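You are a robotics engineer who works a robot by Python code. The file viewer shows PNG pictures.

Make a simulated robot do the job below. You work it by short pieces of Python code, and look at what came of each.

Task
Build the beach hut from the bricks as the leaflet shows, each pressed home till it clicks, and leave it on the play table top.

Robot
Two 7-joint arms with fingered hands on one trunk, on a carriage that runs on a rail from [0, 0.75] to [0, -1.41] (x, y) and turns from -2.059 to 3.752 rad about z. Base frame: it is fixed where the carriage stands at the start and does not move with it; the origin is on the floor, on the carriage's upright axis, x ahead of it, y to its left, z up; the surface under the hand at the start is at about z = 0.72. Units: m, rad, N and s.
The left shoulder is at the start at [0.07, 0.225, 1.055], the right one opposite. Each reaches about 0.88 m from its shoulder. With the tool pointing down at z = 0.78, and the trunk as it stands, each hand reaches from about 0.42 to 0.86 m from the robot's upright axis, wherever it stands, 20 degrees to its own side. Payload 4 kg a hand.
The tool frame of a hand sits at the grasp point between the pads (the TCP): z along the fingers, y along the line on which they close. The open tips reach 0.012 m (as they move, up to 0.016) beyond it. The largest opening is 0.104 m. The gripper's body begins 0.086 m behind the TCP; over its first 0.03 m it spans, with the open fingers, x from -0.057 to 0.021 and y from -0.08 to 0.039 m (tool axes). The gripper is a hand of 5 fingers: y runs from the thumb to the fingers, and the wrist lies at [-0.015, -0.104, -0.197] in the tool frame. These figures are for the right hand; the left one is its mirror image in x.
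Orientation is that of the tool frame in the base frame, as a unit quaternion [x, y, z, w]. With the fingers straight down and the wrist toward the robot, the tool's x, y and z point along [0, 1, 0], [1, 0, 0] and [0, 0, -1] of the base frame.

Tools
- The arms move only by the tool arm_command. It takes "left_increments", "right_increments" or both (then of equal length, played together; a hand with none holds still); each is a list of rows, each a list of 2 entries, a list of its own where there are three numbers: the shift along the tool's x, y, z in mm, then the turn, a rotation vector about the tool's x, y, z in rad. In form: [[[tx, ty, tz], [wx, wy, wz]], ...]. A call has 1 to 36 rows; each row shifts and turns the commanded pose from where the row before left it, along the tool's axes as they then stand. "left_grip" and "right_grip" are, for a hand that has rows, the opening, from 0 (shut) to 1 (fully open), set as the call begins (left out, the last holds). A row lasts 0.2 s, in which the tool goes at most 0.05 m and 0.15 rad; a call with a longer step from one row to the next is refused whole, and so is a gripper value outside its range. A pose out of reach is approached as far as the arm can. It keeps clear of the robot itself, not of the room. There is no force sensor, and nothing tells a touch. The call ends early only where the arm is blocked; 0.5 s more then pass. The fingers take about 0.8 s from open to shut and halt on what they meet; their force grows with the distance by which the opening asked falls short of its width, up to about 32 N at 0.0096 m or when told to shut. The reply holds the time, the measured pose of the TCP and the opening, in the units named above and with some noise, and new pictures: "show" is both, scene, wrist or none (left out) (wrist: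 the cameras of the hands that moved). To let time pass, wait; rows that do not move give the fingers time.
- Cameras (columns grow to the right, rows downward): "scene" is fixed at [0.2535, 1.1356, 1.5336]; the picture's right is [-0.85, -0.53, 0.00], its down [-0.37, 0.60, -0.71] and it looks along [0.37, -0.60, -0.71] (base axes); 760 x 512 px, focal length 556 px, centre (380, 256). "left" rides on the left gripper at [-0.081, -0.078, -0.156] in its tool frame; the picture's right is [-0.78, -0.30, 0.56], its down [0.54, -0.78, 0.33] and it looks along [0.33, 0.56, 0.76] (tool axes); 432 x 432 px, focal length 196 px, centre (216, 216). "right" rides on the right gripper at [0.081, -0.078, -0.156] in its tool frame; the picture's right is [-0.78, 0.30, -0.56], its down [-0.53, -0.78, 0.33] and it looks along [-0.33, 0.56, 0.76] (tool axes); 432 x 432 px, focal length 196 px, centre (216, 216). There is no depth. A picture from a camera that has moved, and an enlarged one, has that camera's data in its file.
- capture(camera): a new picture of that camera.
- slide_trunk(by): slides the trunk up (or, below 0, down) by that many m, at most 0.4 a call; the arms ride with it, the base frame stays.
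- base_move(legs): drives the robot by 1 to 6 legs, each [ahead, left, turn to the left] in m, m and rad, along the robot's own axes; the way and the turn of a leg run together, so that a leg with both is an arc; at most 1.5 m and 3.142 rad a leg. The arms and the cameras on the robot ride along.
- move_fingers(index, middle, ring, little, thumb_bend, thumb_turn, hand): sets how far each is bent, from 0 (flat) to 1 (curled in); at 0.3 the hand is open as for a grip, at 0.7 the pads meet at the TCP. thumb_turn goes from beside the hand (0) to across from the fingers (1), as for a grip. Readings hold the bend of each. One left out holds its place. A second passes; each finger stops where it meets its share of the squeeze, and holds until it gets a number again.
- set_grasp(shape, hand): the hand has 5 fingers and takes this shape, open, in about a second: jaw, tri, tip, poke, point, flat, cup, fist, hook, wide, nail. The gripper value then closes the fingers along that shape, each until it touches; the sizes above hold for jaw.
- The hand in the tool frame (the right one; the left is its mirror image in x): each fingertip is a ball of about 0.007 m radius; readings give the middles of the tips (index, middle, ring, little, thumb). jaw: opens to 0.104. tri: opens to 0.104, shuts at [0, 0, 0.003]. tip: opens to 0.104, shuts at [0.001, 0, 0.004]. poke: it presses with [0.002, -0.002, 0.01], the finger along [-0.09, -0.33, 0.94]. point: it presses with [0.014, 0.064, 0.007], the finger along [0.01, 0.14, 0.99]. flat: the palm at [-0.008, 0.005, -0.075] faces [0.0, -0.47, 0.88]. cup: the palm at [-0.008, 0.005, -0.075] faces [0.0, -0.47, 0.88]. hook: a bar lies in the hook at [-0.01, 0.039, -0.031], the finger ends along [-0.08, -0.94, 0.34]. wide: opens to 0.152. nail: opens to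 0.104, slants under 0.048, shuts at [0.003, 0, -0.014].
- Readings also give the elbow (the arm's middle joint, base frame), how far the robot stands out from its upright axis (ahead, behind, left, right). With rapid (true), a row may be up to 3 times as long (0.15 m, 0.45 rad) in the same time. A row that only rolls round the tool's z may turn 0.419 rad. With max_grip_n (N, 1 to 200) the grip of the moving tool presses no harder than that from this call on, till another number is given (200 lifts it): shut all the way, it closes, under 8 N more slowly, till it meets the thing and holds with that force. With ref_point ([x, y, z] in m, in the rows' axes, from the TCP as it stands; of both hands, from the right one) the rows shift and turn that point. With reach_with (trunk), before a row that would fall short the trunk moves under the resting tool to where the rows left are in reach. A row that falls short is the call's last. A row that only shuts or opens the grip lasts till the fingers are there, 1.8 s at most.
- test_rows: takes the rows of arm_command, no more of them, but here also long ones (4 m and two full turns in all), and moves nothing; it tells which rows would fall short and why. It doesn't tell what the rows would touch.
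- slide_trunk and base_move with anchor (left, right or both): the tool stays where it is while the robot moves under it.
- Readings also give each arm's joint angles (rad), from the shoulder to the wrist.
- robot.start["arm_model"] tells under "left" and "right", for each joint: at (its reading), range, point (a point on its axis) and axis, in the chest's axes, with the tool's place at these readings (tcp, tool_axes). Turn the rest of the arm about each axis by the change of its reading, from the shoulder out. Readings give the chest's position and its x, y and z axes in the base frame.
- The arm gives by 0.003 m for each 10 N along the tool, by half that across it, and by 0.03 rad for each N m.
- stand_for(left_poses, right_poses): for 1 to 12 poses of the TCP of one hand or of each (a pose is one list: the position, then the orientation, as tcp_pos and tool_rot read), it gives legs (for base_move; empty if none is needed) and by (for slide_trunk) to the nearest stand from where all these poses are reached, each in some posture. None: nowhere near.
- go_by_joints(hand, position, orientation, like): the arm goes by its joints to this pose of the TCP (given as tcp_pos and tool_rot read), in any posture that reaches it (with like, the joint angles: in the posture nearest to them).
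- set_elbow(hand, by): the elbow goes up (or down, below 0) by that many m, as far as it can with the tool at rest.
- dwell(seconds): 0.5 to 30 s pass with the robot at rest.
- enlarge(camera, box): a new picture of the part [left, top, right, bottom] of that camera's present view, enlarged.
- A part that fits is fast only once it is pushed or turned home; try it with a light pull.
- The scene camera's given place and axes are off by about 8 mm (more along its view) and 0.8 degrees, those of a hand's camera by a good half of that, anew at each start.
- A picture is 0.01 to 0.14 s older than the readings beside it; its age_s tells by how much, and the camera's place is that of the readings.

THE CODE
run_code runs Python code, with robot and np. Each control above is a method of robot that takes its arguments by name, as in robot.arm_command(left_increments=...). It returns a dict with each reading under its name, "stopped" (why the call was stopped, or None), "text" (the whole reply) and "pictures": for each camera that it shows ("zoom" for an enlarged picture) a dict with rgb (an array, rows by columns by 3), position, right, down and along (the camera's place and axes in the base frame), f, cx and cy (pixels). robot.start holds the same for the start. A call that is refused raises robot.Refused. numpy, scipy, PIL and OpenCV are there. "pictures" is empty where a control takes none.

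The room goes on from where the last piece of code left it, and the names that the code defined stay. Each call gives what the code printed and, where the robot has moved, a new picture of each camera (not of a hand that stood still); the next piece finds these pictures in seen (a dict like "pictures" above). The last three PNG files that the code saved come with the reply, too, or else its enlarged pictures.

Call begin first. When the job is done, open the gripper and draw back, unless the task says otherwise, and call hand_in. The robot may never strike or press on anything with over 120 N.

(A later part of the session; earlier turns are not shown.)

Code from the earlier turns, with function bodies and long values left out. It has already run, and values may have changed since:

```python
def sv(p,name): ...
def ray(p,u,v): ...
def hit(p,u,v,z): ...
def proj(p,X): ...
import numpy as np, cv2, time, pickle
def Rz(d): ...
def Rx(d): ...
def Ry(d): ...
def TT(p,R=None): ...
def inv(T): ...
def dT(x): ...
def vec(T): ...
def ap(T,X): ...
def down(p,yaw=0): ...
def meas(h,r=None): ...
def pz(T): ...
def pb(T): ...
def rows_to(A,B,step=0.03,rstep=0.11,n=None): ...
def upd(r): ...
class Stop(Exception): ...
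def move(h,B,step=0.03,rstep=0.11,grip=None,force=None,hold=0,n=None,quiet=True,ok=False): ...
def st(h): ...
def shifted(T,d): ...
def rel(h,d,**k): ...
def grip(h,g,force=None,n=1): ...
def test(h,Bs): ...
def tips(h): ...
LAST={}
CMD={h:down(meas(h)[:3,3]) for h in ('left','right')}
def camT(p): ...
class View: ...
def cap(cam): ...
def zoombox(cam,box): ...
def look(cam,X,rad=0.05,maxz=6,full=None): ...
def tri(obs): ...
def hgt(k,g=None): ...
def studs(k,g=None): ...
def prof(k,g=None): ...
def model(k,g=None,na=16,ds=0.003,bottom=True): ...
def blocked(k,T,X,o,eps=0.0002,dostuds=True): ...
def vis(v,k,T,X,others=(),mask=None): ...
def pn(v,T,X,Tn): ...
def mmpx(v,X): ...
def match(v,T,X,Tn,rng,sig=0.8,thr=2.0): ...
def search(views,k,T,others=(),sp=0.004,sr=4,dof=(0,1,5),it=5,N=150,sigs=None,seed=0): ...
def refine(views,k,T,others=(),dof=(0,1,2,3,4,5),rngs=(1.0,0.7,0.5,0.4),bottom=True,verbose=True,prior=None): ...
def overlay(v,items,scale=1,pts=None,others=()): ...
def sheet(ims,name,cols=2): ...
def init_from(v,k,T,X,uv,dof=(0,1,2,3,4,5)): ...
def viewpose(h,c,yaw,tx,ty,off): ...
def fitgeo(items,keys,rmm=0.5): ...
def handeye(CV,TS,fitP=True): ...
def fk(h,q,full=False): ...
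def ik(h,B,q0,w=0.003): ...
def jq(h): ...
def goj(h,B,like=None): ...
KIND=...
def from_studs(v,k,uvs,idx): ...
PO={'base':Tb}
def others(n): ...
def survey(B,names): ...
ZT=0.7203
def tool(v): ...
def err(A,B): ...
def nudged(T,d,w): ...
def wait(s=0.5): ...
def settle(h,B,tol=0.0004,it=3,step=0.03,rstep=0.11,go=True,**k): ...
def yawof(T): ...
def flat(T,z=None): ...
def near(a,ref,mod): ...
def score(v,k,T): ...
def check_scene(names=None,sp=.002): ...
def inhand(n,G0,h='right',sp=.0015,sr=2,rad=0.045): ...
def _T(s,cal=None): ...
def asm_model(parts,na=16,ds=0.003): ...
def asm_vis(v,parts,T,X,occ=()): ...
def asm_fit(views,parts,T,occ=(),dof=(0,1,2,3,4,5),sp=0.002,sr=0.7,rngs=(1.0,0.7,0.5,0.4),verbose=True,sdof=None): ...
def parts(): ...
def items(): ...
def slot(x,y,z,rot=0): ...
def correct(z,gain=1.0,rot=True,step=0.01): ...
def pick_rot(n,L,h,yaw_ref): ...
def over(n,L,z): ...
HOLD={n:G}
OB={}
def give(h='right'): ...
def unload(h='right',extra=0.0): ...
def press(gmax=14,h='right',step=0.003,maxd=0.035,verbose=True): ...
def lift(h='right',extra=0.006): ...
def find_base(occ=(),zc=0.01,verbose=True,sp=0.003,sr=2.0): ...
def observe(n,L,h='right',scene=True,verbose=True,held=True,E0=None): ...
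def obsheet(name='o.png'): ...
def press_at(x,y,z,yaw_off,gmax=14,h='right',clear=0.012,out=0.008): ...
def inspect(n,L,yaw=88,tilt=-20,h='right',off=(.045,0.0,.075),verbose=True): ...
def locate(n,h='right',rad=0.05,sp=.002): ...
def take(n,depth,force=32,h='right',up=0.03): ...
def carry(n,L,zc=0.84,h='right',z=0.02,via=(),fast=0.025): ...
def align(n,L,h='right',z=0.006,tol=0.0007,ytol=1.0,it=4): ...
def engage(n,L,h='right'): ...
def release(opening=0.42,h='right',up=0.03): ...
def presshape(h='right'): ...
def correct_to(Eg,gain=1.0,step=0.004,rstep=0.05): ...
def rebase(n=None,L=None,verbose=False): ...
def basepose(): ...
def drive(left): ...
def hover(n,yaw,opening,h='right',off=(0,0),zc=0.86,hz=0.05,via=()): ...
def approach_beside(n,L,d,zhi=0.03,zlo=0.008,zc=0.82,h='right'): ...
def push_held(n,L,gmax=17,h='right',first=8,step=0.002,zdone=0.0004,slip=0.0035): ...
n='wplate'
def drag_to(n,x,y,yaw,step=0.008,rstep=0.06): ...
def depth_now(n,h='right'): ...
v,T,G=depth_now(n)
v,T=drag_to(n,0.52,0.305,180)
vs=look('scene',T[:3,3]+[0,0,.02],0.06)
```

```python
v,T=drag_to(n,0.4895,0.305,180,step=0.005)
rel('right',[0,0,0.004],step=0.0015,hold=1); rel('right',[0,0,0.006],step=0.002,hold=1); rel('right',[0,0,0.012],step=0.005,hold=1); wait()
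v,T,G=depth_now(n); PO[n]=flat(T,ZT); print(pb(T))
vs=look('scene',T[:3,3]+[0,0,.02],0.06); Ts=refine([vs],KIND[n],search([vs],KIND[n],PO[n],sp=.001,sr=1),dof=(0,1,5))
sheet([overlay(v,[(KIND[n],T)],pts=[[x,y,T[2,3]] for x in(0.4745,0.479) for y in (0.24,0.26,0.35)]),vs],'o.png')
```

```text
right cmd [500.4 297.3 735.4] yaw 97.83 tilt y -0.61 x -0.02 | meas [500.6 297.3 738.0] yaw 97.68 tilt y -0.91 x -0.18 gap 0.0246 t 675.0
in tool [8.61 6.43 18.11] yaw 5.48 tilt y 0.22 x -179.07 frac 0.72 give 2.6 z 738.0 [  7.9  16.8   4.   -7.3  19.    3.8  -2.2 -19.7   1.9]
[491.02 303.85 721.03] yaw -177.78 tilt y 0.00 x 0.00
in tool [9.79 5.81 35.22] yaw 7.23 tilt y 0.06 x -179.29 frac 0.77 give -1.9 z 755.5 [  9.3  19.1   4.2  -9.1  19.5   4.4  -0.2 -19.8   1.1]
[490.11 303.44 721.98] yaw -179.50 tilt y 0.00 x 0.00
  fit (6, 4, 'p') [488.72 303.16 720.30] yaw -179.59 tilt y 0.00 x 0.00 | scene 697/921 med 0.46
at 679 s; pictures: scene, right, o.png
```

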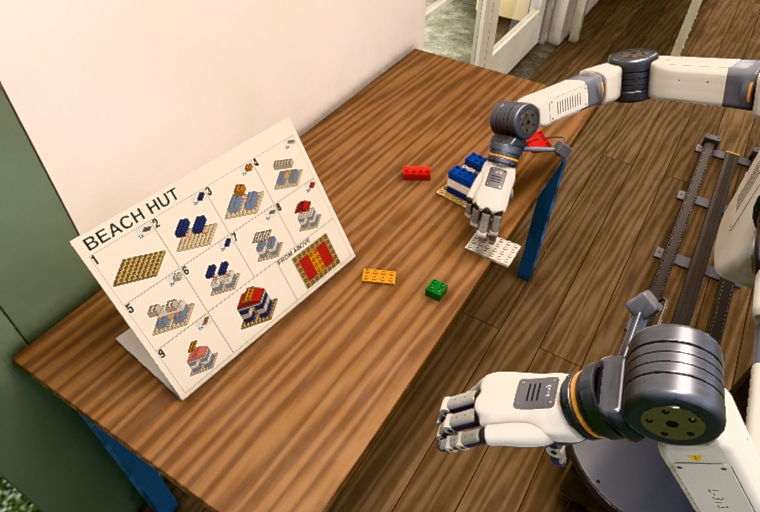

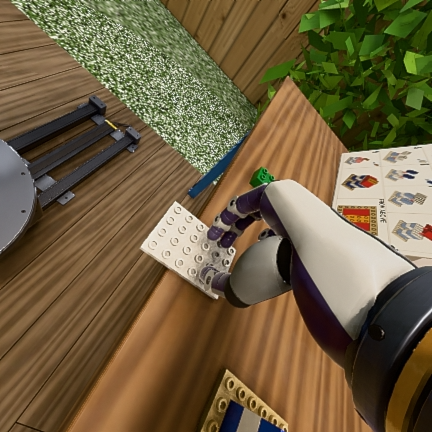

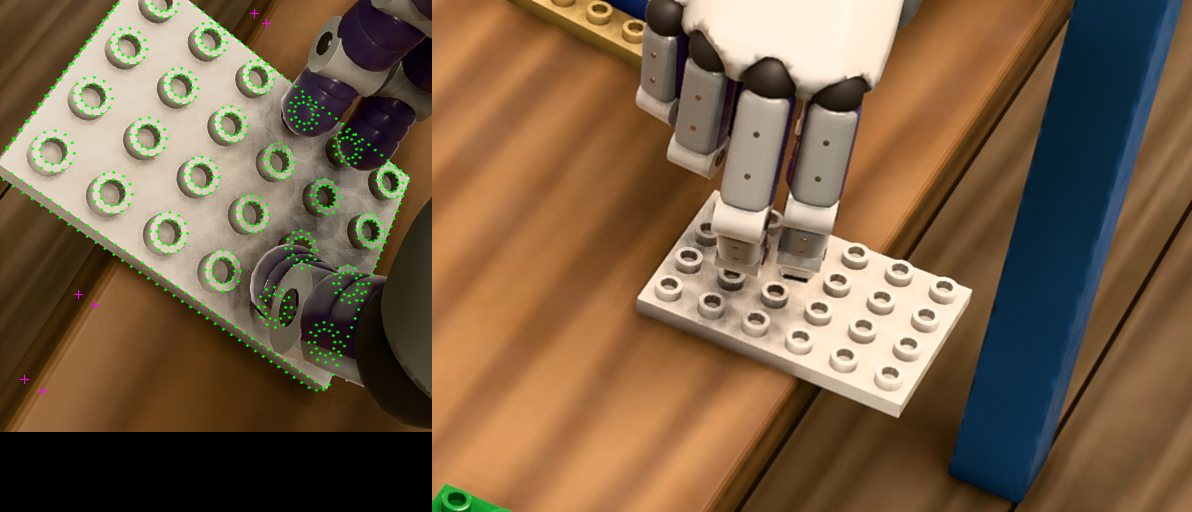

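```python
hover(n,90,0.71,zc=0.765,hz=0.032,off=(-0.0325,0.0))
v,T,B=OB['pick']; G=inv(tool(v))@T
move('right',shifted(CMD['right'],[0,0,-(G[2,3]-0.014)])@TT([0,0,0],Rx(-1.0)),step=0.005,hold=1); wait(); v,T,G=depth_now(n)
if abs(G[1,3])<0.002 and abs(G[0,3]+0.0325)<0.0015:
    for i in range(3):
        rel('right',[0,0,-min(0.006,G[2,3]-0.0064)],step=0.003,hold=1); wait(); v,T,G=depth_now(n)
        if abs(G[2,3]-0.0064)<0.0005 or give()>3: break
sheet([overlay(v,[(KIND[n],T)]),look('scene',T[:3,3]+[0,0,.02],0.06)],'o.png')
```

```text
right cmd [457.6 303.2 752.3] yaw 90.50 tilt y 0.00 x 0.00 | meas [455.9 303.2 750.6] yaw 90.69 tilt y -0.57 x -0.00 gap 0.0723 t 681.7
  asm [488.73 302.70 719.42] yaw -179.53 tilt y 0.00 x 0.00 | right 514/921 med 0.25
  in tool [-32.44 -1.34 31.07] yaw 0.11 tilt y 0.15 x -179.64
  asm [489.68 303.66 722.18] yaw -179.46 tilt y 0.00 x 0.00 | right 522/923 med 0.27
  in tool [-32.00 0.03 31.98] yaw 0.14 tilt y 0.00 x 179.82
in tool [-32.46 -0.42 12.78] yaw 0.14 tilt y -0.08 x -179.07 frac 0.51 give -2.6 z 732.7 [  7.8  44.3   4.3  -8.7  43.6   3.9  -0.1 -44.6   2.9]
in tool [-32.54 -0.35 7.58] yaw 0.15 tilt y -0.06 x -179.03 frac 0.47 give -0.6 z 728.7 [  7.8  44.3   4.3  -8.7  43.6   3.9  -0.1 -44.6   2.9]
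in tool [-32.64 -0.16 5.70] yaw 0.13 tilt y -0.10 x -179.16 frac 0.49 give -2.0 z 726.2 [  7.8  44.3   4.3  -8.7  43.6   3.9  -0.1 -44.6   2.9]
in tool [-32.61 -0.15 6.81] yaw 0.09 tilt y -0.06 x -179.12 frac 0.48 give -1.9 z 727.0 [  7.8  44.3   4.3  -8.7  43.6   3.9  -0.1 -44.6   2.9]
at 688 s; pictures: scene, right, o.png
```

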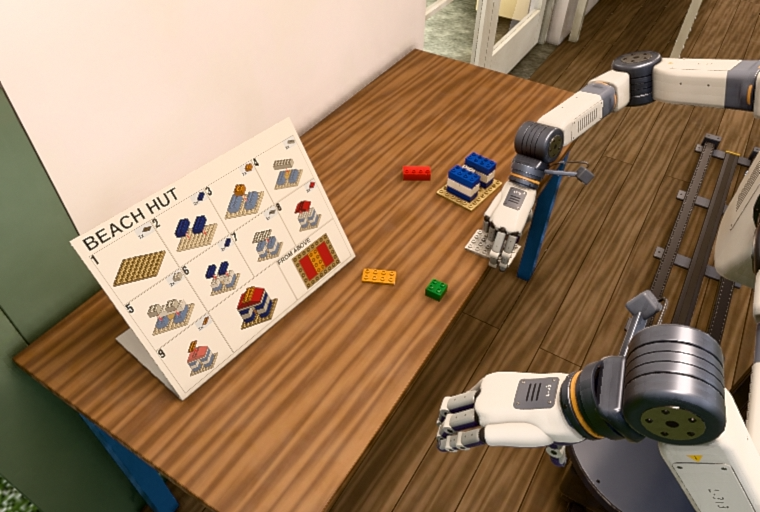

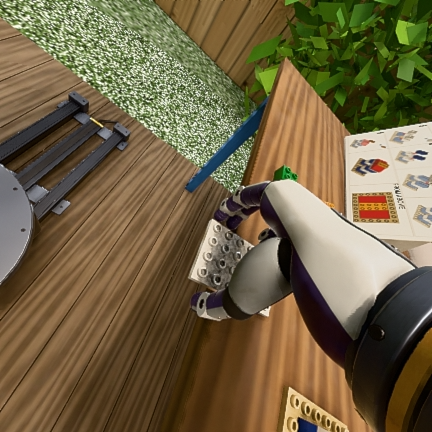

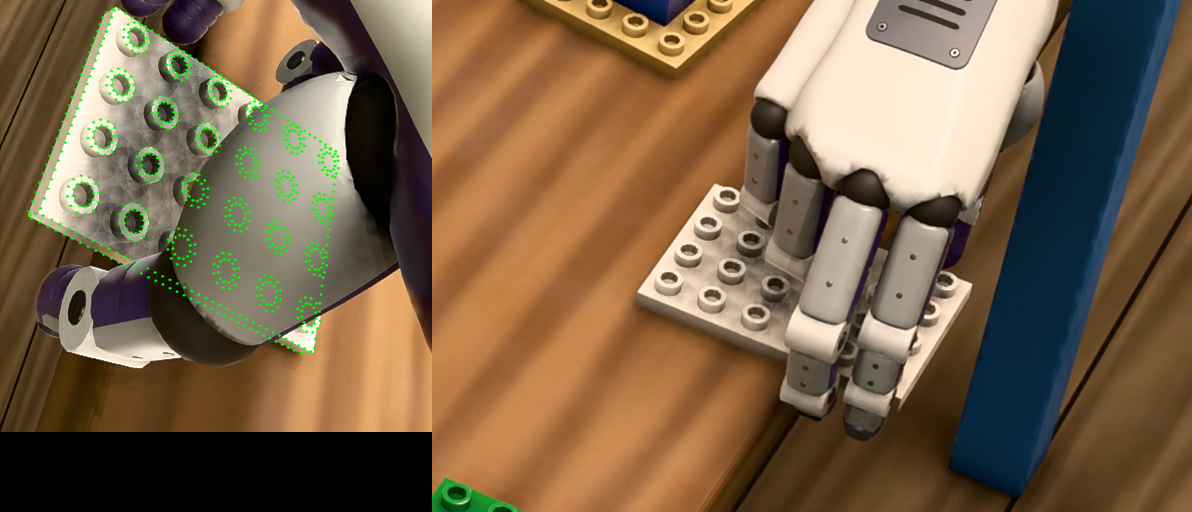

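```python
grip('right',0,force=5); wait(); st('right')
v2,T2,G2=inhand(n,G,rad=0.06,sp=0.001,sr=1); print((tips('right')[[0,1,4]].ravel()*1e3).round(1)); d0=G2[2,3]
if abs(G2[2,3]-G[2,3])<0.0015:
    grip('right',0,force=8)
    for dz in (0.002,0.003,0.005):
        rel('right',[0,0,dz],step=0.0015,hold=1); wait()
        v2,T2,G2=inhand(n,G2,rad=0.06,sp=0.001,sr=1); print((tips('right')[[0,1,4]].ravel()*1e3).round(1))
        if abs(G2[2,3]-d0)>0.0015: print('slipping'); break
sheet([overlay(v2,[(KIND[n],T2)]),look('scene',T2[:3,3]+[0,0,.02],0.06)],'o.png')
```

```text
right cmd [457.6 302.1 728.9] yaw 90.38 tilt y -0.64 x 0.15 | meas [455.2 302.9 727.1] yaw 90.69 tilt y -0.80 x 0.11 gap 0.0597 t 689.7
  fit (6, 4, 'p') [489.54 302.39 719.80] yaw -179.13 tilt y 0.03 x -0.25 | right 430/925 med 0.31
in tool [-32.70 -0.83 6.88] yaw -0.23 tilt y -0.09 x -179.38
[  8.2  37.7   3.9  -9.2  36.7   4.3   0.6 -38.2   3.3]
  fit (6, 4, 'p') [489.86 301.87 722.36] yaw -179.01 tilt y -0.94 x -0.14 | right 434/921 med 0.31
in tool [-32.48 -0.59 7.34] yaw -0.31 tilt y 0.95 x -179.29
[  8.8  36.7   4.1  -9.2  36.7   4.3  -0.4 -37.1   2.4]
  fit (6, 4, 'p') [488.72 302.34 725.07] yaw -179.02 tilt y -0.99 x -0.18 | right 427/917 med 0.32
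in tool [-32.48 -0.59 7.32] yaw -0.30 tilt y 0.91 x -179.32
[  8.8  36.7   4.1  -9.2  36.7   4.3  -0.4 -37.1   2.4]
  fit (6, 4, 'p') [487.88 301.60 729.71] yaw -179.11 tilt y -1.04 x -0.14 | right 434/918 med 0.35
in tool [-32.42 -0.66 7.25] yaw -0.28 tilt y 0.97 x -179.26
[  8.8  36.7   4.1  -9.2  36.7   4.3  -0.4 -37.1   2.4]
at 694 s; pictures: scene, right, o.png
```

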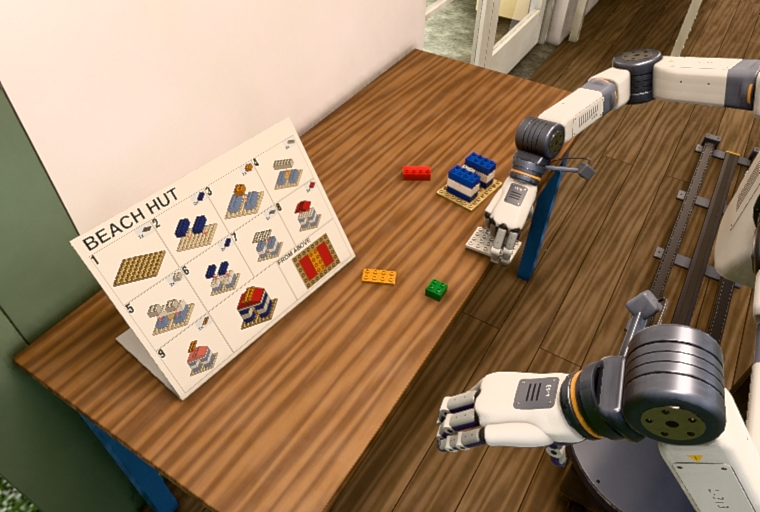

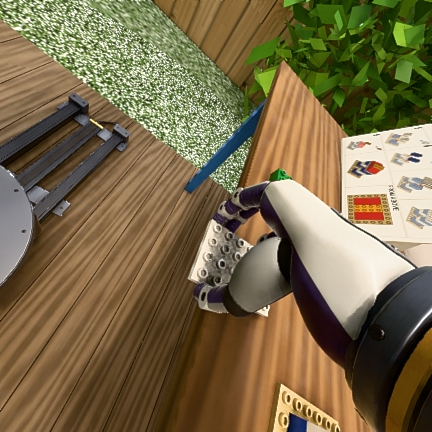

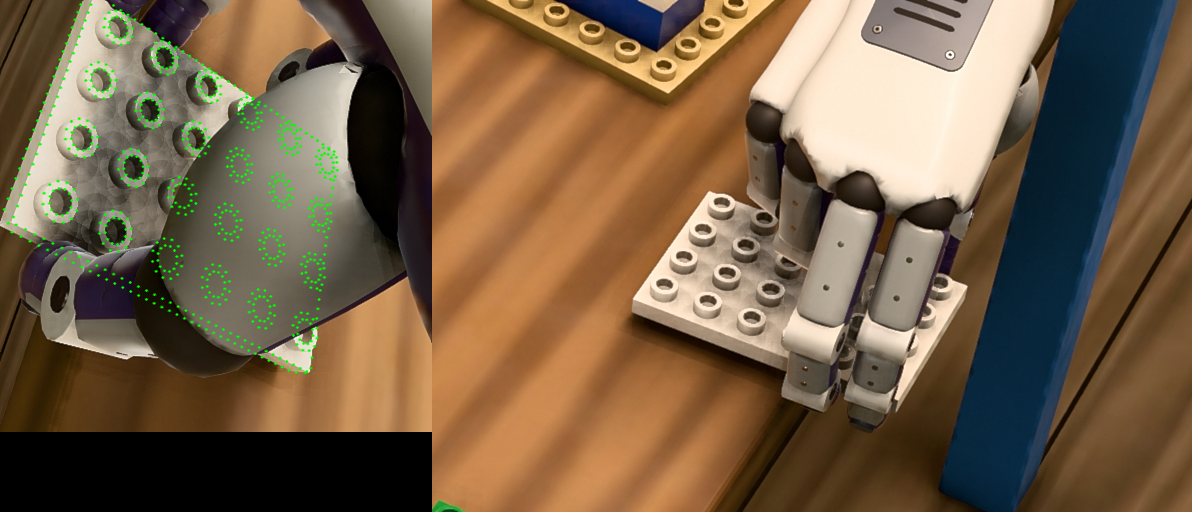

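```python
HOLD[n]=G2
rel('right',[0,0,0.012],step=0.004); rel('right',[0.07,0,0.003],step=0.008,hold=1); wait()
v2,T2,G2=inhand(n,G2,rad=0.06,sp=0.001,sr=1); HOLD[n]=G2
W=[down([0.58,0.32,0.77],40),down([0.60,0.31,0.825],-5)]; tx=test('right',W); print(tx.split('\n')[0])
if 'every row' in tx and abs(G2[2,3]-0.0073)<0.002:
    move('right',W,step=0.012,rstep=0.07,hold=1); wait()
    v2,T2,G2=inhand(n,G2,rad=0.06,sp=0.001,sr=1); HOLD[n]=G2
    L=pick_rot(n,slot(0,0,64.0,0),'right',-9)
    carry(n,L,z=0.02,zc=0.825,fast=0.012); obsheet()
```

```text
fit (6, 4, 'p') [559.39 303.67 745.64] yaw -179.02 tilt y -0.89 x -0.18 | right 442/921 med 0.29
in tool [-32.47 -0.60 7.33] yaw -0.29 tilt y 0.92 x -179.29
every row is in reach
  fit (6, 4, 'p') [596.21 278.97 817.24] yaw 85.22 tilt y -1.28 x 0.76 | right 432/925 med 0.28
in tool [-32.46 -0.62 7.40] yaw -0.27 tilt y 1.01 x -179.26
right cmd [618.2 184.8 811.1] yaw -8.89 tilt y -0.74 x -1.00 | meas [618.6 186.0 809.2] yaw -8.59 tilt y -0.71 x -0.76 gap 0.0586 t 708.3
  q [ 1.4    0.37  -1.491  1.627  0.761 -1.499  1.412]
  scene base [612.70 152.55 720.30] yaw -98.64 tilt y 0.00 x 0.00 frac 0.77
  asm [611.16 154.64 721.89] yaw -98.55 tilt y 0.09 x -0.07 | right 788/1032 med 0.24; right 377/549 med 0.32
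  fit (6, 4, 'p') [613.87 153.75 802.10] yaw 81.52 tilt y -0.34 x -0.07 | right 443/924 med 0.28; scene 596/922 med 0.43
  hand only [1.02 -1.22 17.34] yaw 0.12 tilt y -0.11 x -0.15
ERR [1.37 -0.97 17.80] yaw 0.16 tilt y -0.34 x -0.07 corners [17.6 18.1 18.1 17.5] | hold [-32.06 -0.88 6.93] yaw -0.31 tilt y 1.35 x -179.19
at 708 s; pictures: scene, right, o.png
```

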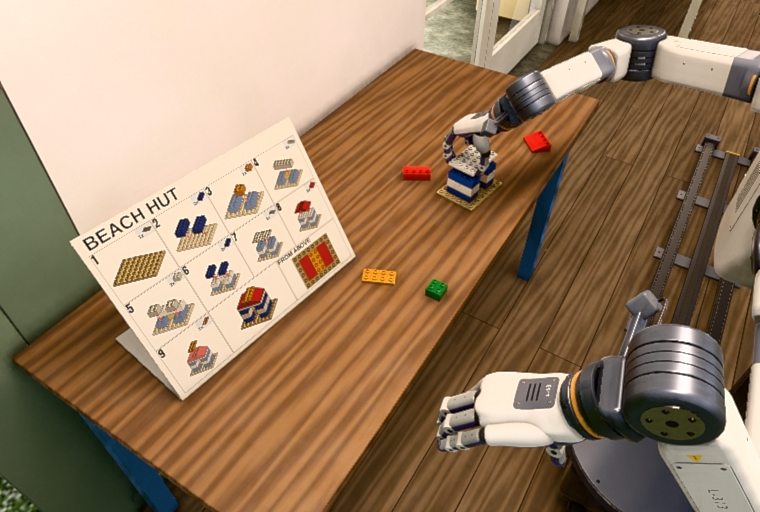

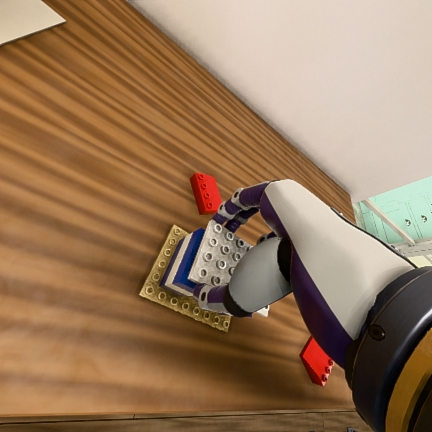

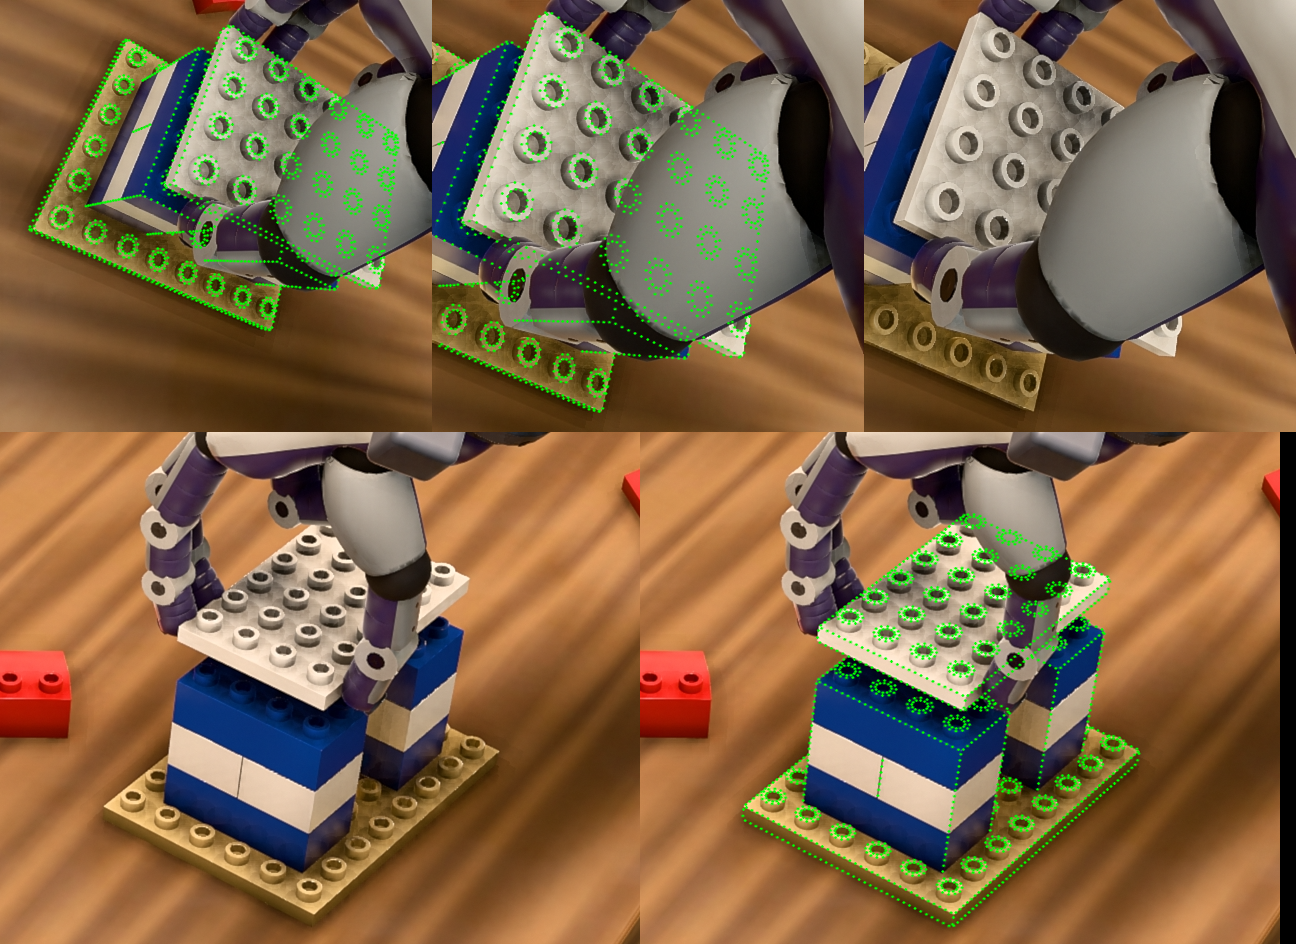

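```python
ok=align(n,L,z=0.006,tol=0.0006,ytol=0.5,it=5); print(ok)
if ok:
    correct(0.002,gain=0.5,step=0.002); E=observe(n,L,verbose=False); print('give %.1f'%give())
obsheet()
```

```text
ERR [-0.01 -0.44 8.95] yaw 0.13 tilt y 0.02 x 0.34 corners [8.8 8.7 9.1 9.1] | hold [-32.01 -0.92 6.89] yaw -0.29 tilt y 1.34 x -179.12
ERR [0.05 -0.05 6.67] yaw 0.10 tilt y -0.02 x 0.36 corners [6.5 6.5 6.9 6.9] | hold [-31.90 -1.02 6.74] yaw -0.28 tilt y 1.41 x -179.12
True
ERR [0.59 0.34 4.34] yaw -0.01 tilt y 0.55 x -0.06 corners [4.8 3.9 3.8 4.8] | hold [-32.08 -0.90 5.90] yaw -0.43 tilt y 0.83 x -178.80
give -0.4
at 712 s; pictures: scene, right, o.png
```

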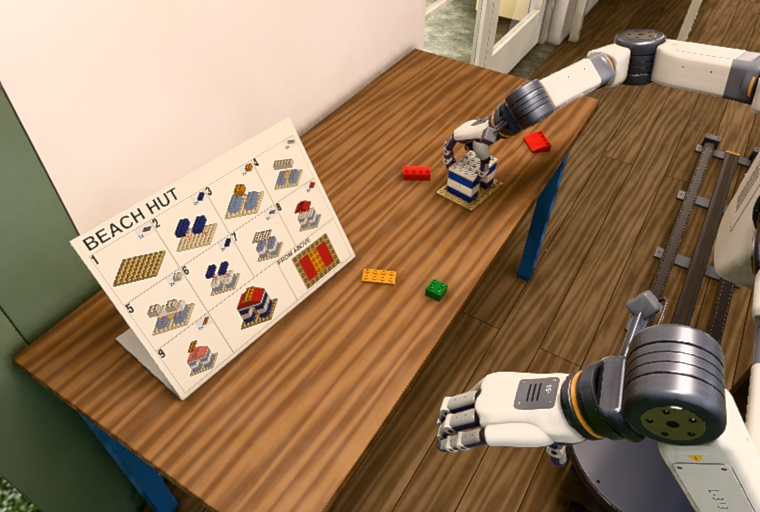

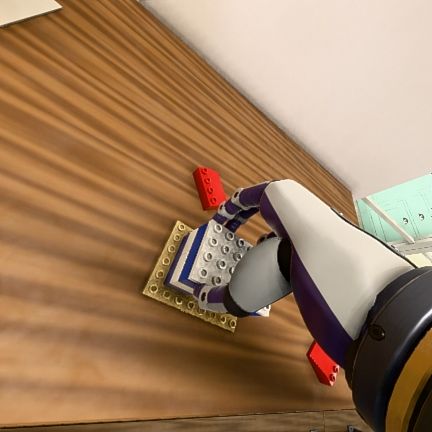

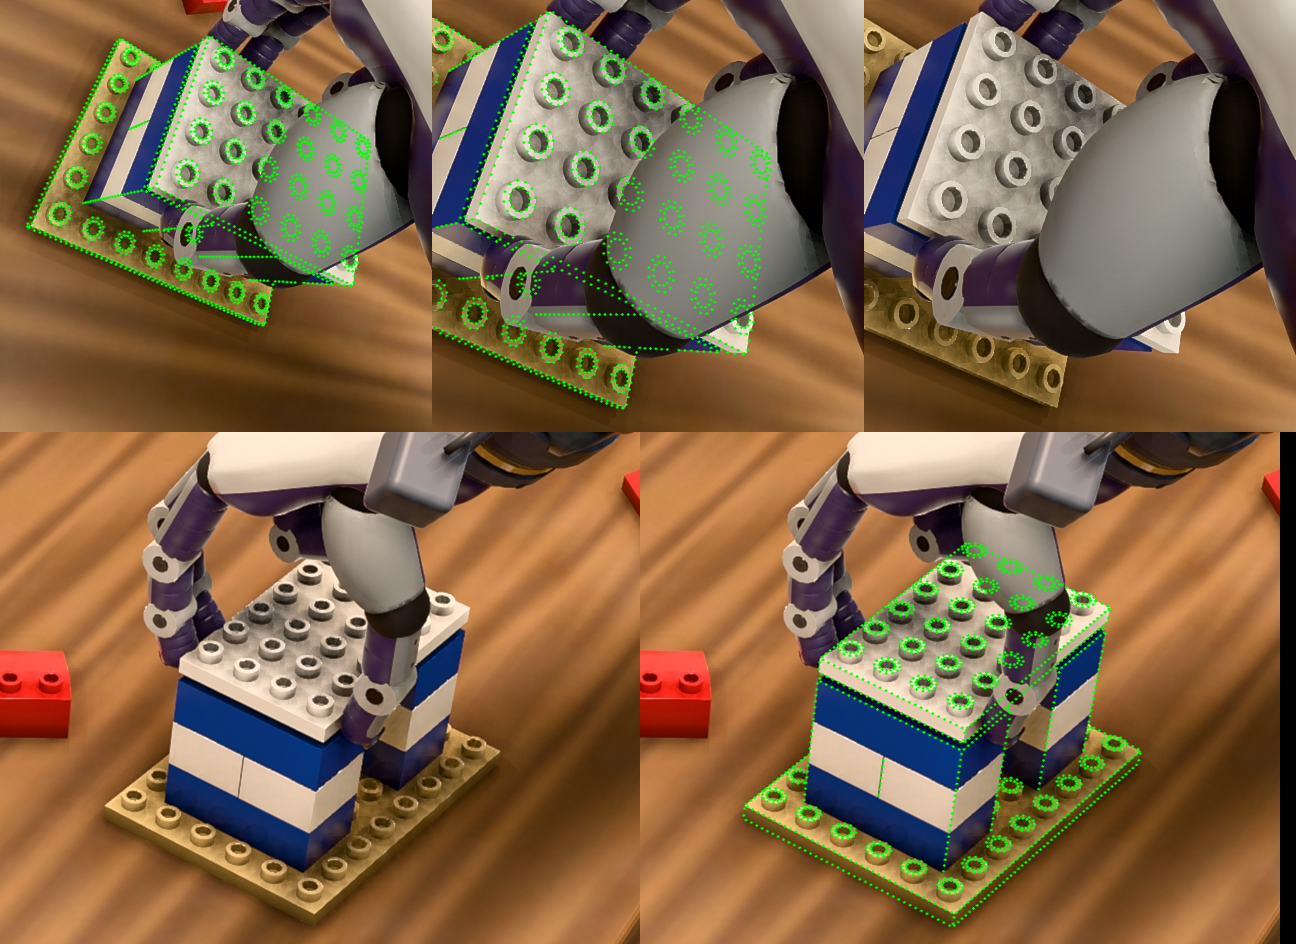

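```python
E=observe(n,L)
correct(0.0033,gain=1.0,step=0.001); E=observe(n,L); print('give %.1f'%give())
obsheet()
```

```text
scene base [612.43 152.20 720.30] yaw -98.79 tilt y 0.00 x 0.00 frac 0.78
  asm [611.78 153.18 721.70] yaw -98.82 tilt y 0.20 x 0.02 | right 722/987 med 0.28; right 388/584 med 0.28
  fit (6, 4, 'p') [612.19 152.80 788.61] yaw 81.22 tilt y 0.54 x -0.10 | right 423/924 med 0.27; scene 571/922 med 0.40
  hand only [0.20 0.04 3.81] yaw 0.00 tilt y 0.76 x -0.23
ERR [0.56 0.33 4.31] yaw 0.00 tilt y 0.54 x -0.10 corners [4.8 3.9 3.8 4.7] | hold [-32.13 -0.86 5.94] yaw -0.44 tilt y 0.84 x -178.82
  scene base [612.43 152.20 720.30] yaw -98.79 tilt y 0.00 x 0.00 frac 0.78
  asm [611.81 153.47 721.25] yaw -98.80 tilt y 0.37 x -0.15 | right 732/987 med 0.27; right 394/590 med 0.31
  fit (6, 4, 'p') [612.21 152.79 788.54] yaw 81.21 tilt y 0.53 x 0.05 | right 421/925 med 0.29; scene 585/922 med 0.43
  hand only [0.19 0.00 3.74] yaw -0.01 tilt y 0.80 x -0.10
ERR [0.56 0.30 4.24] yaw -0.00 tilt y 0.53 x 0.05 corners [4.7 3.8 3.8 4.7] | hold [-31.97 -1.01 5.55] yaw -0.40 tilt y 0.43 x -178.95
give 0.2
at 713 s; pictures: scene, o.png
```

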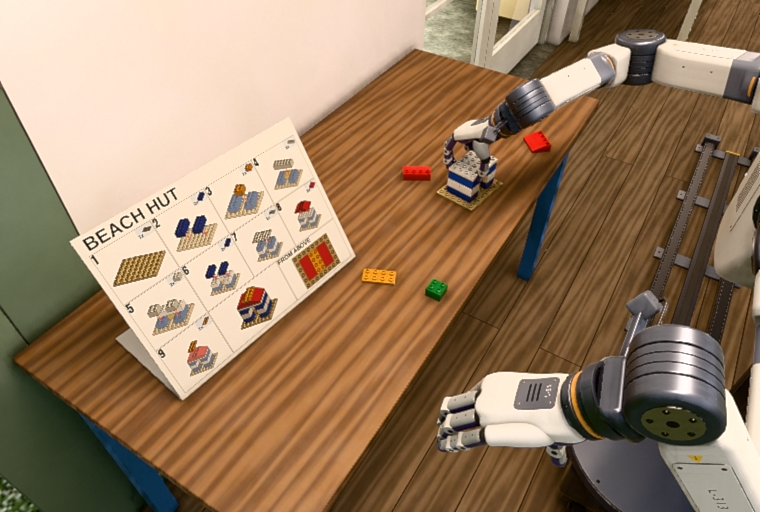

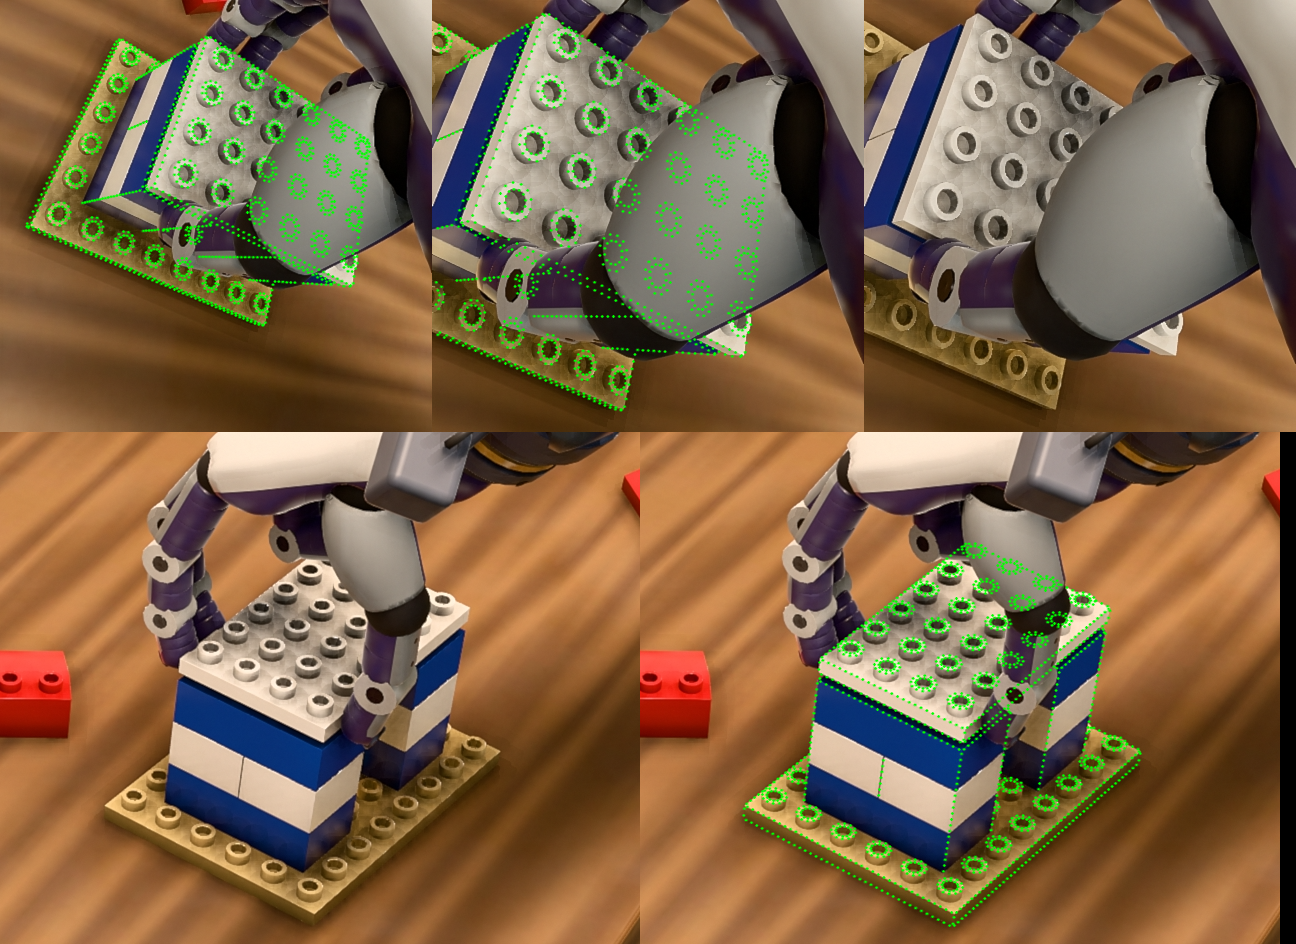

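```python
grip('right',0.74); wait(); rel('right',[0,0,0.04],step=0.008,hold=1); presshape()
c=ap(PO['base']@L,[0,0,.01]); move('right',viewpose('right',c,10,-10,0,(.06,0.0,.07)),hold=1); wait()
observe(n,L,held=False,E0=TT([0,0,0.0037])); obsheet()
```

```text
scene base [612.37 152.25 720.30] yaw -98.85 tilt y 0.00 x 0.00 frac 0.78
  asm [611.88 152.82 721.31] yaw -98.98 tilt y -0.20 x -0.66 | right 718/757 med 0.20; right 260/293 med 0.31
  fit (6, 4, 'p') [612.05 152.14 787.94] yaw 81.22 tilt y 0.31 x -0.74 | right 790/857 med 0.27; scene 437/922 med 0.84
  hand only [-0.18 0.54 4.01] yaw 0.11 tilt y 0.18 x -0.72
ERR [-0.16 0.30 3.64] yaw 0.07 tilt y 0.31 x -0.74 corners [4.3 3.8 3.  3.5]
at 721 s; pictures: scene, right, o.png
```

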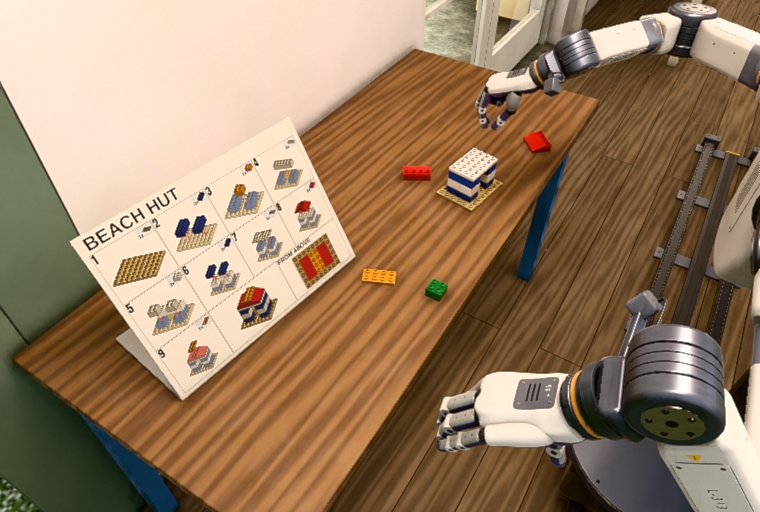

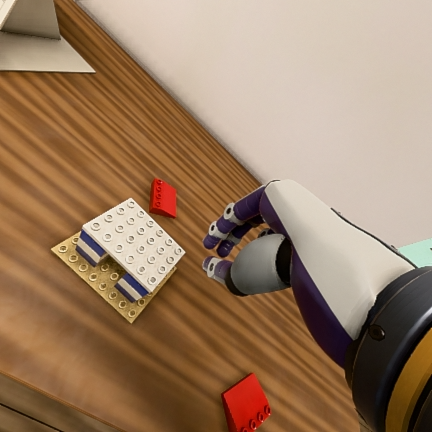

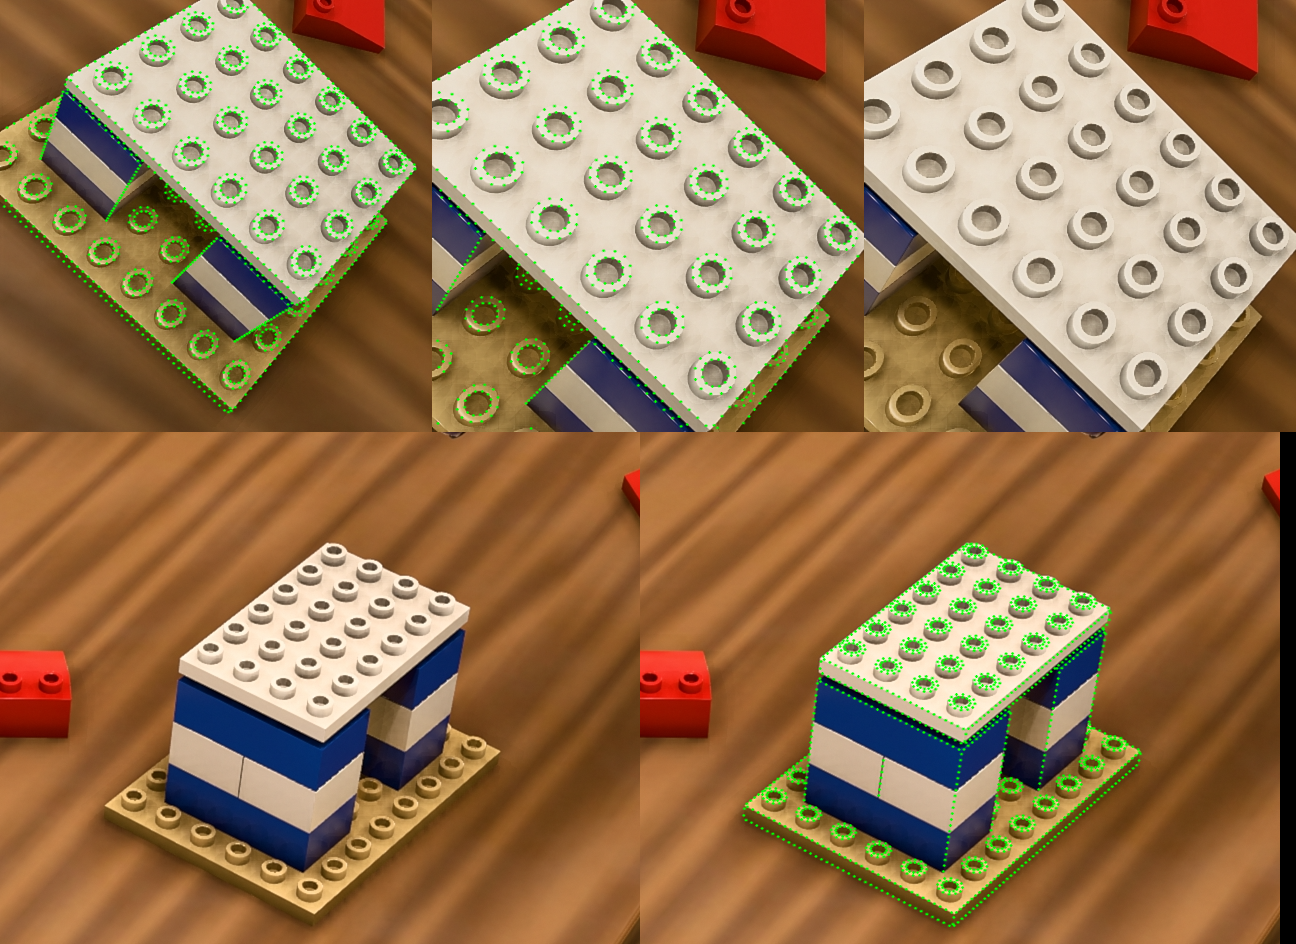

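```python
src=open('lib6.py').read().replace("Th=asm_fit([va,vb],P,Ts,occ=[(k,Tn)],verbose=verbose,","Th=asm_fit([va,vb],P,Ts,occ=[(k,Tn)],dof=(0,1,2,5),verbose=verbose,")
open('lib6.py','w').write(src); exec(src)
observe(n,L,held=False,E0=TT([0,0,0.0037]))
move('right',down([0.61,0.13,0.85],50))
press_at(-32,0,70.4+4+3.5,90,gmax=7,out=0.015); wait(); observe(n,L,held=False,verbose=False,E0=TT([0,0,0.0033]))
obsheet()
```

```text
scene base [612.36 152.25 720.30] yaw -98.85 tilt y 0.00 x 0.00 frac 0.78
  asm [612.07 152.87 721.66] yaw -98.91 tilt y 0.00 x 0.00 | right 669/756 med 0.26; right 246/293 med 0.35
  fit (6, 4, 'p') [612.43 152.20 787.99] yaw 81.18 tilt y 0.47 x -0.05 | right 798/857 med 0.21; scene 690/922 med 0.34
  hand only [-0.03 -0.08 3.66] yaw 0.05 tilt y 0.39 x -0.05
ERR [-0.04 -0.07 3.69] yaw 0.02 tilt y 0.47 x -0.05 corners [4.1 3.3 3.3 4.1] 
  press z/give: 809.7/-2.1 808.8/0.0 808.8/3.0 808.6/5.8 808.4/7.1
ERR [0.21 -0.14 3.50] yaw 0.06 tilt y 0.24 x 0.37 corners [3.5 3.1 3.5 3.9]
at 732 s; pictures: scene, right, o.png
```

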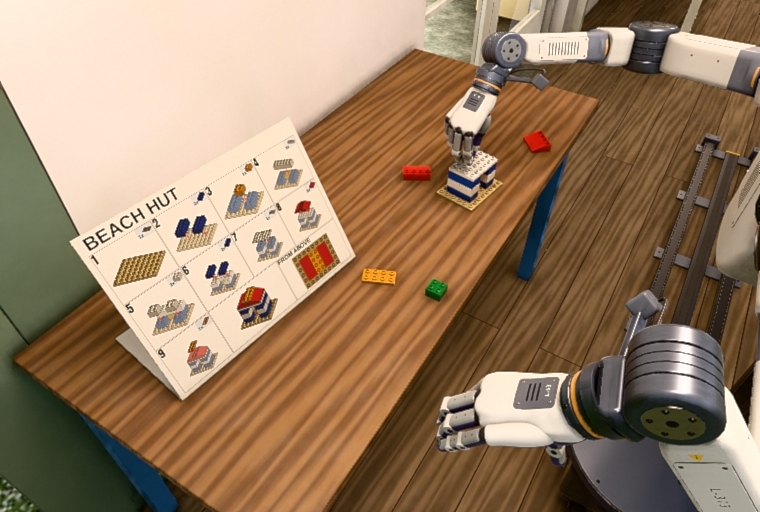

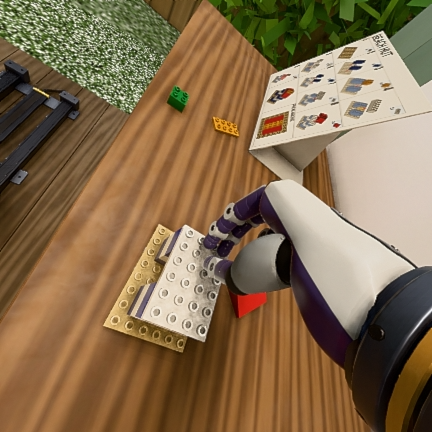

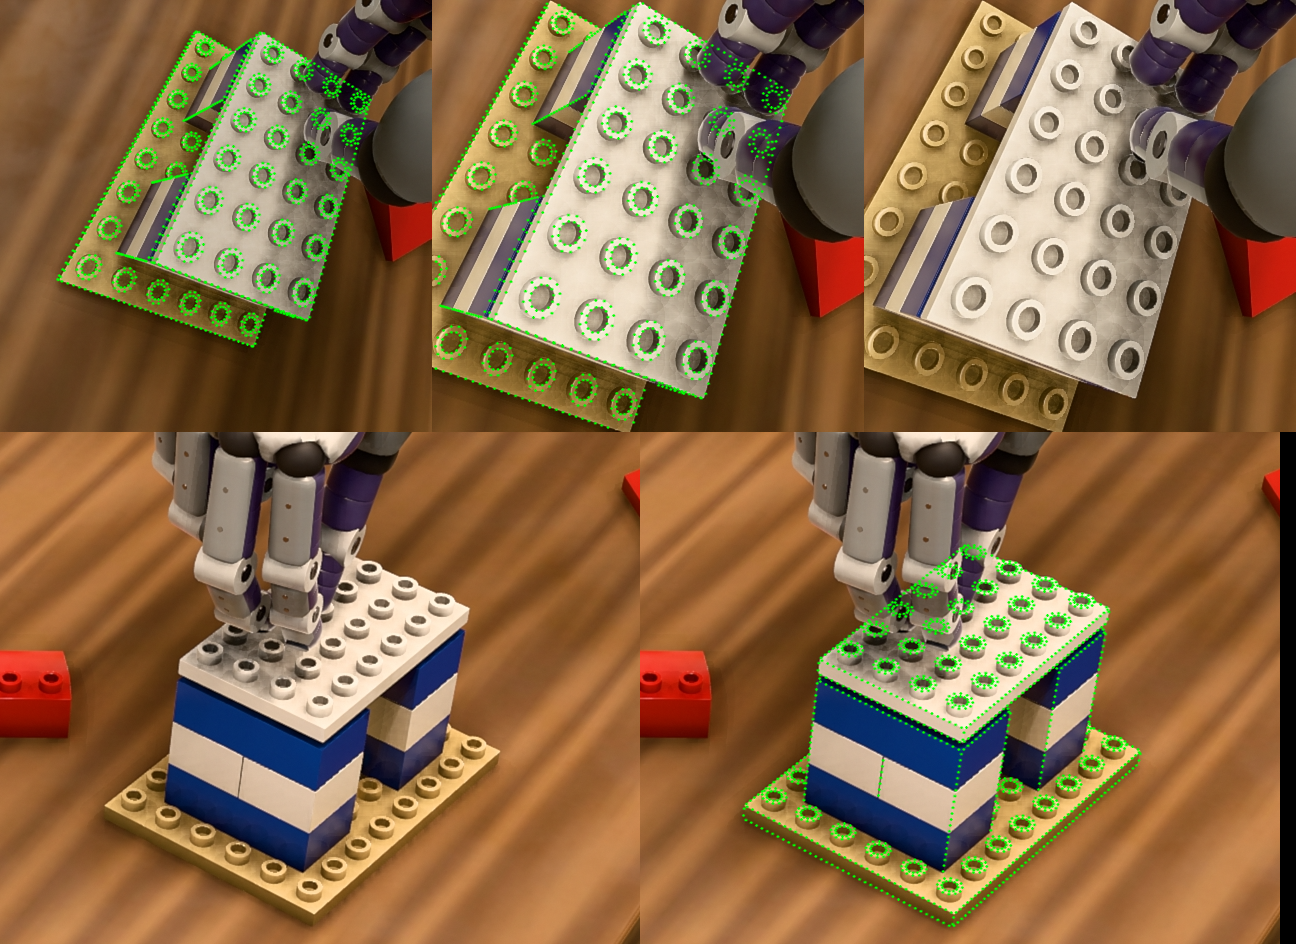

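```python
press_at(32,0,70.4+4+3.5,90,gmax=17,out=0.015); wait(); E=observe(n,L,held=False,verbose=False,E0=TT([0,0,0.002],Ry(-1.5)))
obsheet()
```

```text
press z/give: 809.9/-2.5 808.9/-0.5 807.1/0.7 805.9/2.5 805.8/5.4 805.4/8.0 805.1/10.7 805.0/13.6 804.6/16.2 804.5/17.2
ERR [0.10 -0.14 2.11] yaw 0.00 tilt y -2.14 x 0.35 corners [0.1 3.7 4.1 0.5]
at 747 s; pictures: scene, right, o.png
```

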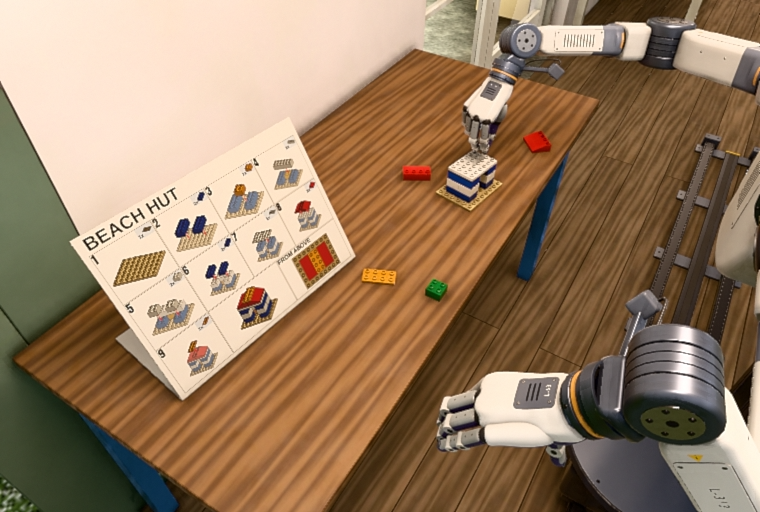

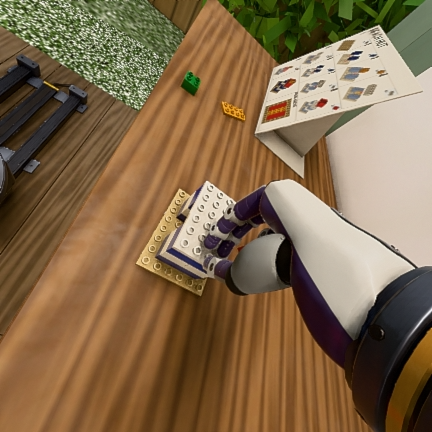

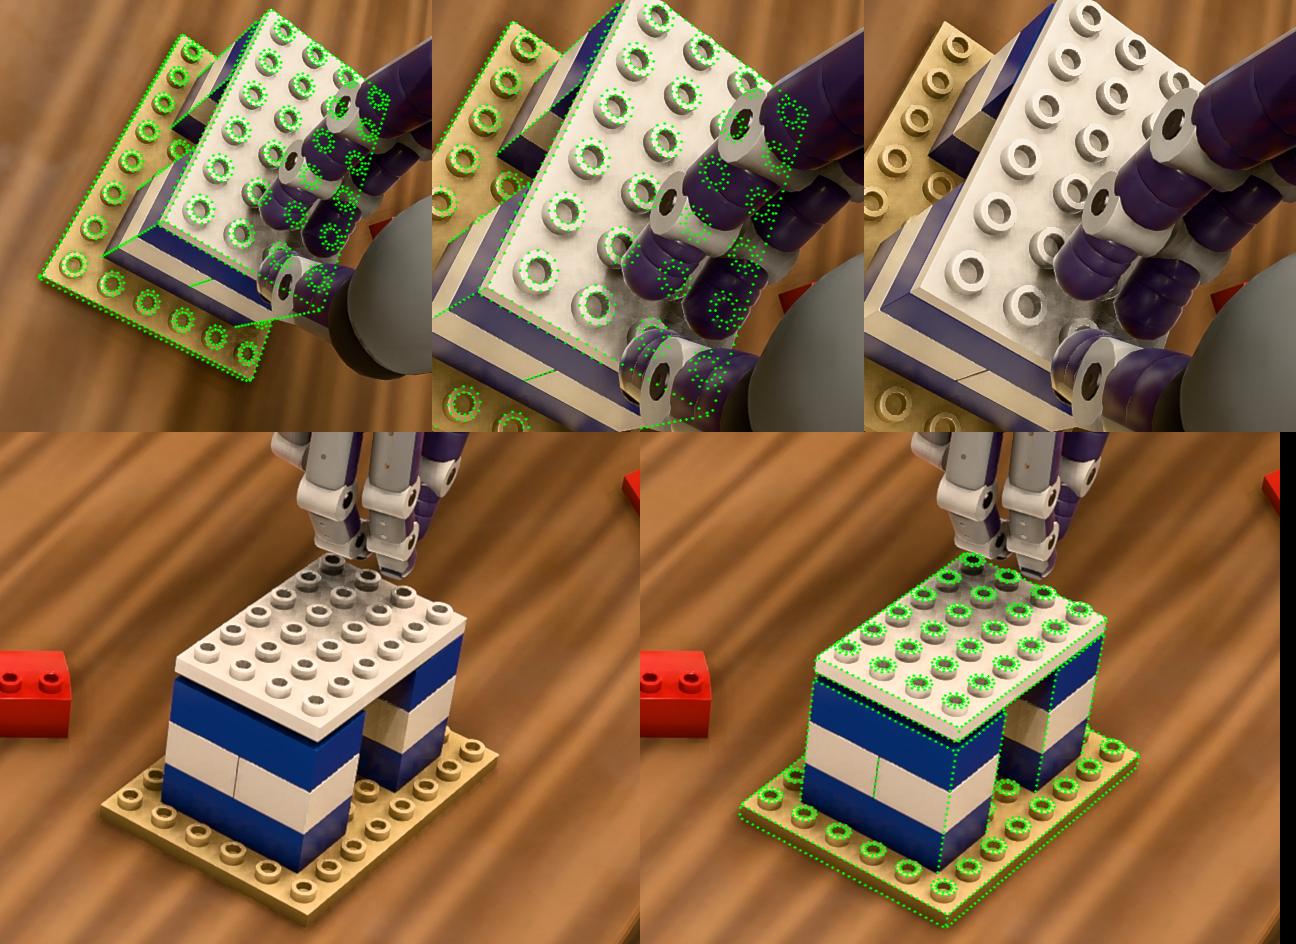

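```python
press_at(-32,0,70.4+4+3.5,90,gmax=17,out=0.015); wait(); E=observe(n,L,held=False,verbose=False,E0=TT([0,0,0.0003]))
c=ap(PO['base']@L,[0,0,.0]); move('right',viewpose('right',c,60,-15,0,(.05,0.0,.09)),hold=1); wait()
observe(n,L,held=False,E0=TT([0,0,0.0002])); obsheet()
```

```text
press z/give: 811.0/-0.9 807.5/-1.4 807.3/1.4 807.0/4.1 807.3/7.4 808.4/11.5 808.3/14.4 803.3/12.3 803.8/15.8 803.7/17.2
ERR [0.11 -0.05 0.45] yaw 0.04 tilt y 0.23 x 0.19 corners [0.5 0.2 0.4 0.7] 
  scene base [611.09 155.12 720.30] yaw -100.27 tilt y 0.00 x 0.00 frac 0.80
  asm [611.40 154.74 720.69] yaw -100.31 tilt y 0.00 x 0.00 | right 809/931 med 0.31; right 511/620 med 0.41
  fit (6, 4, 'p') [611.29 155.16 784.67] yaw 79.76 tilt y 0.26 x 0.38 | right 864/931 med 0.23; scene 643/904 med 0.50
  hand only [0.13 -0.21 0.32] yaw 0.05 tilt y 0.17 x 0.52
ERR [0.08 -0.19 0.37] yaw 0.03 tilt y 0.26 x 0.38 corners [ 0.4 -0.1  0.4  0.8]
at 764 s; pictures: scene, right, o.png
```

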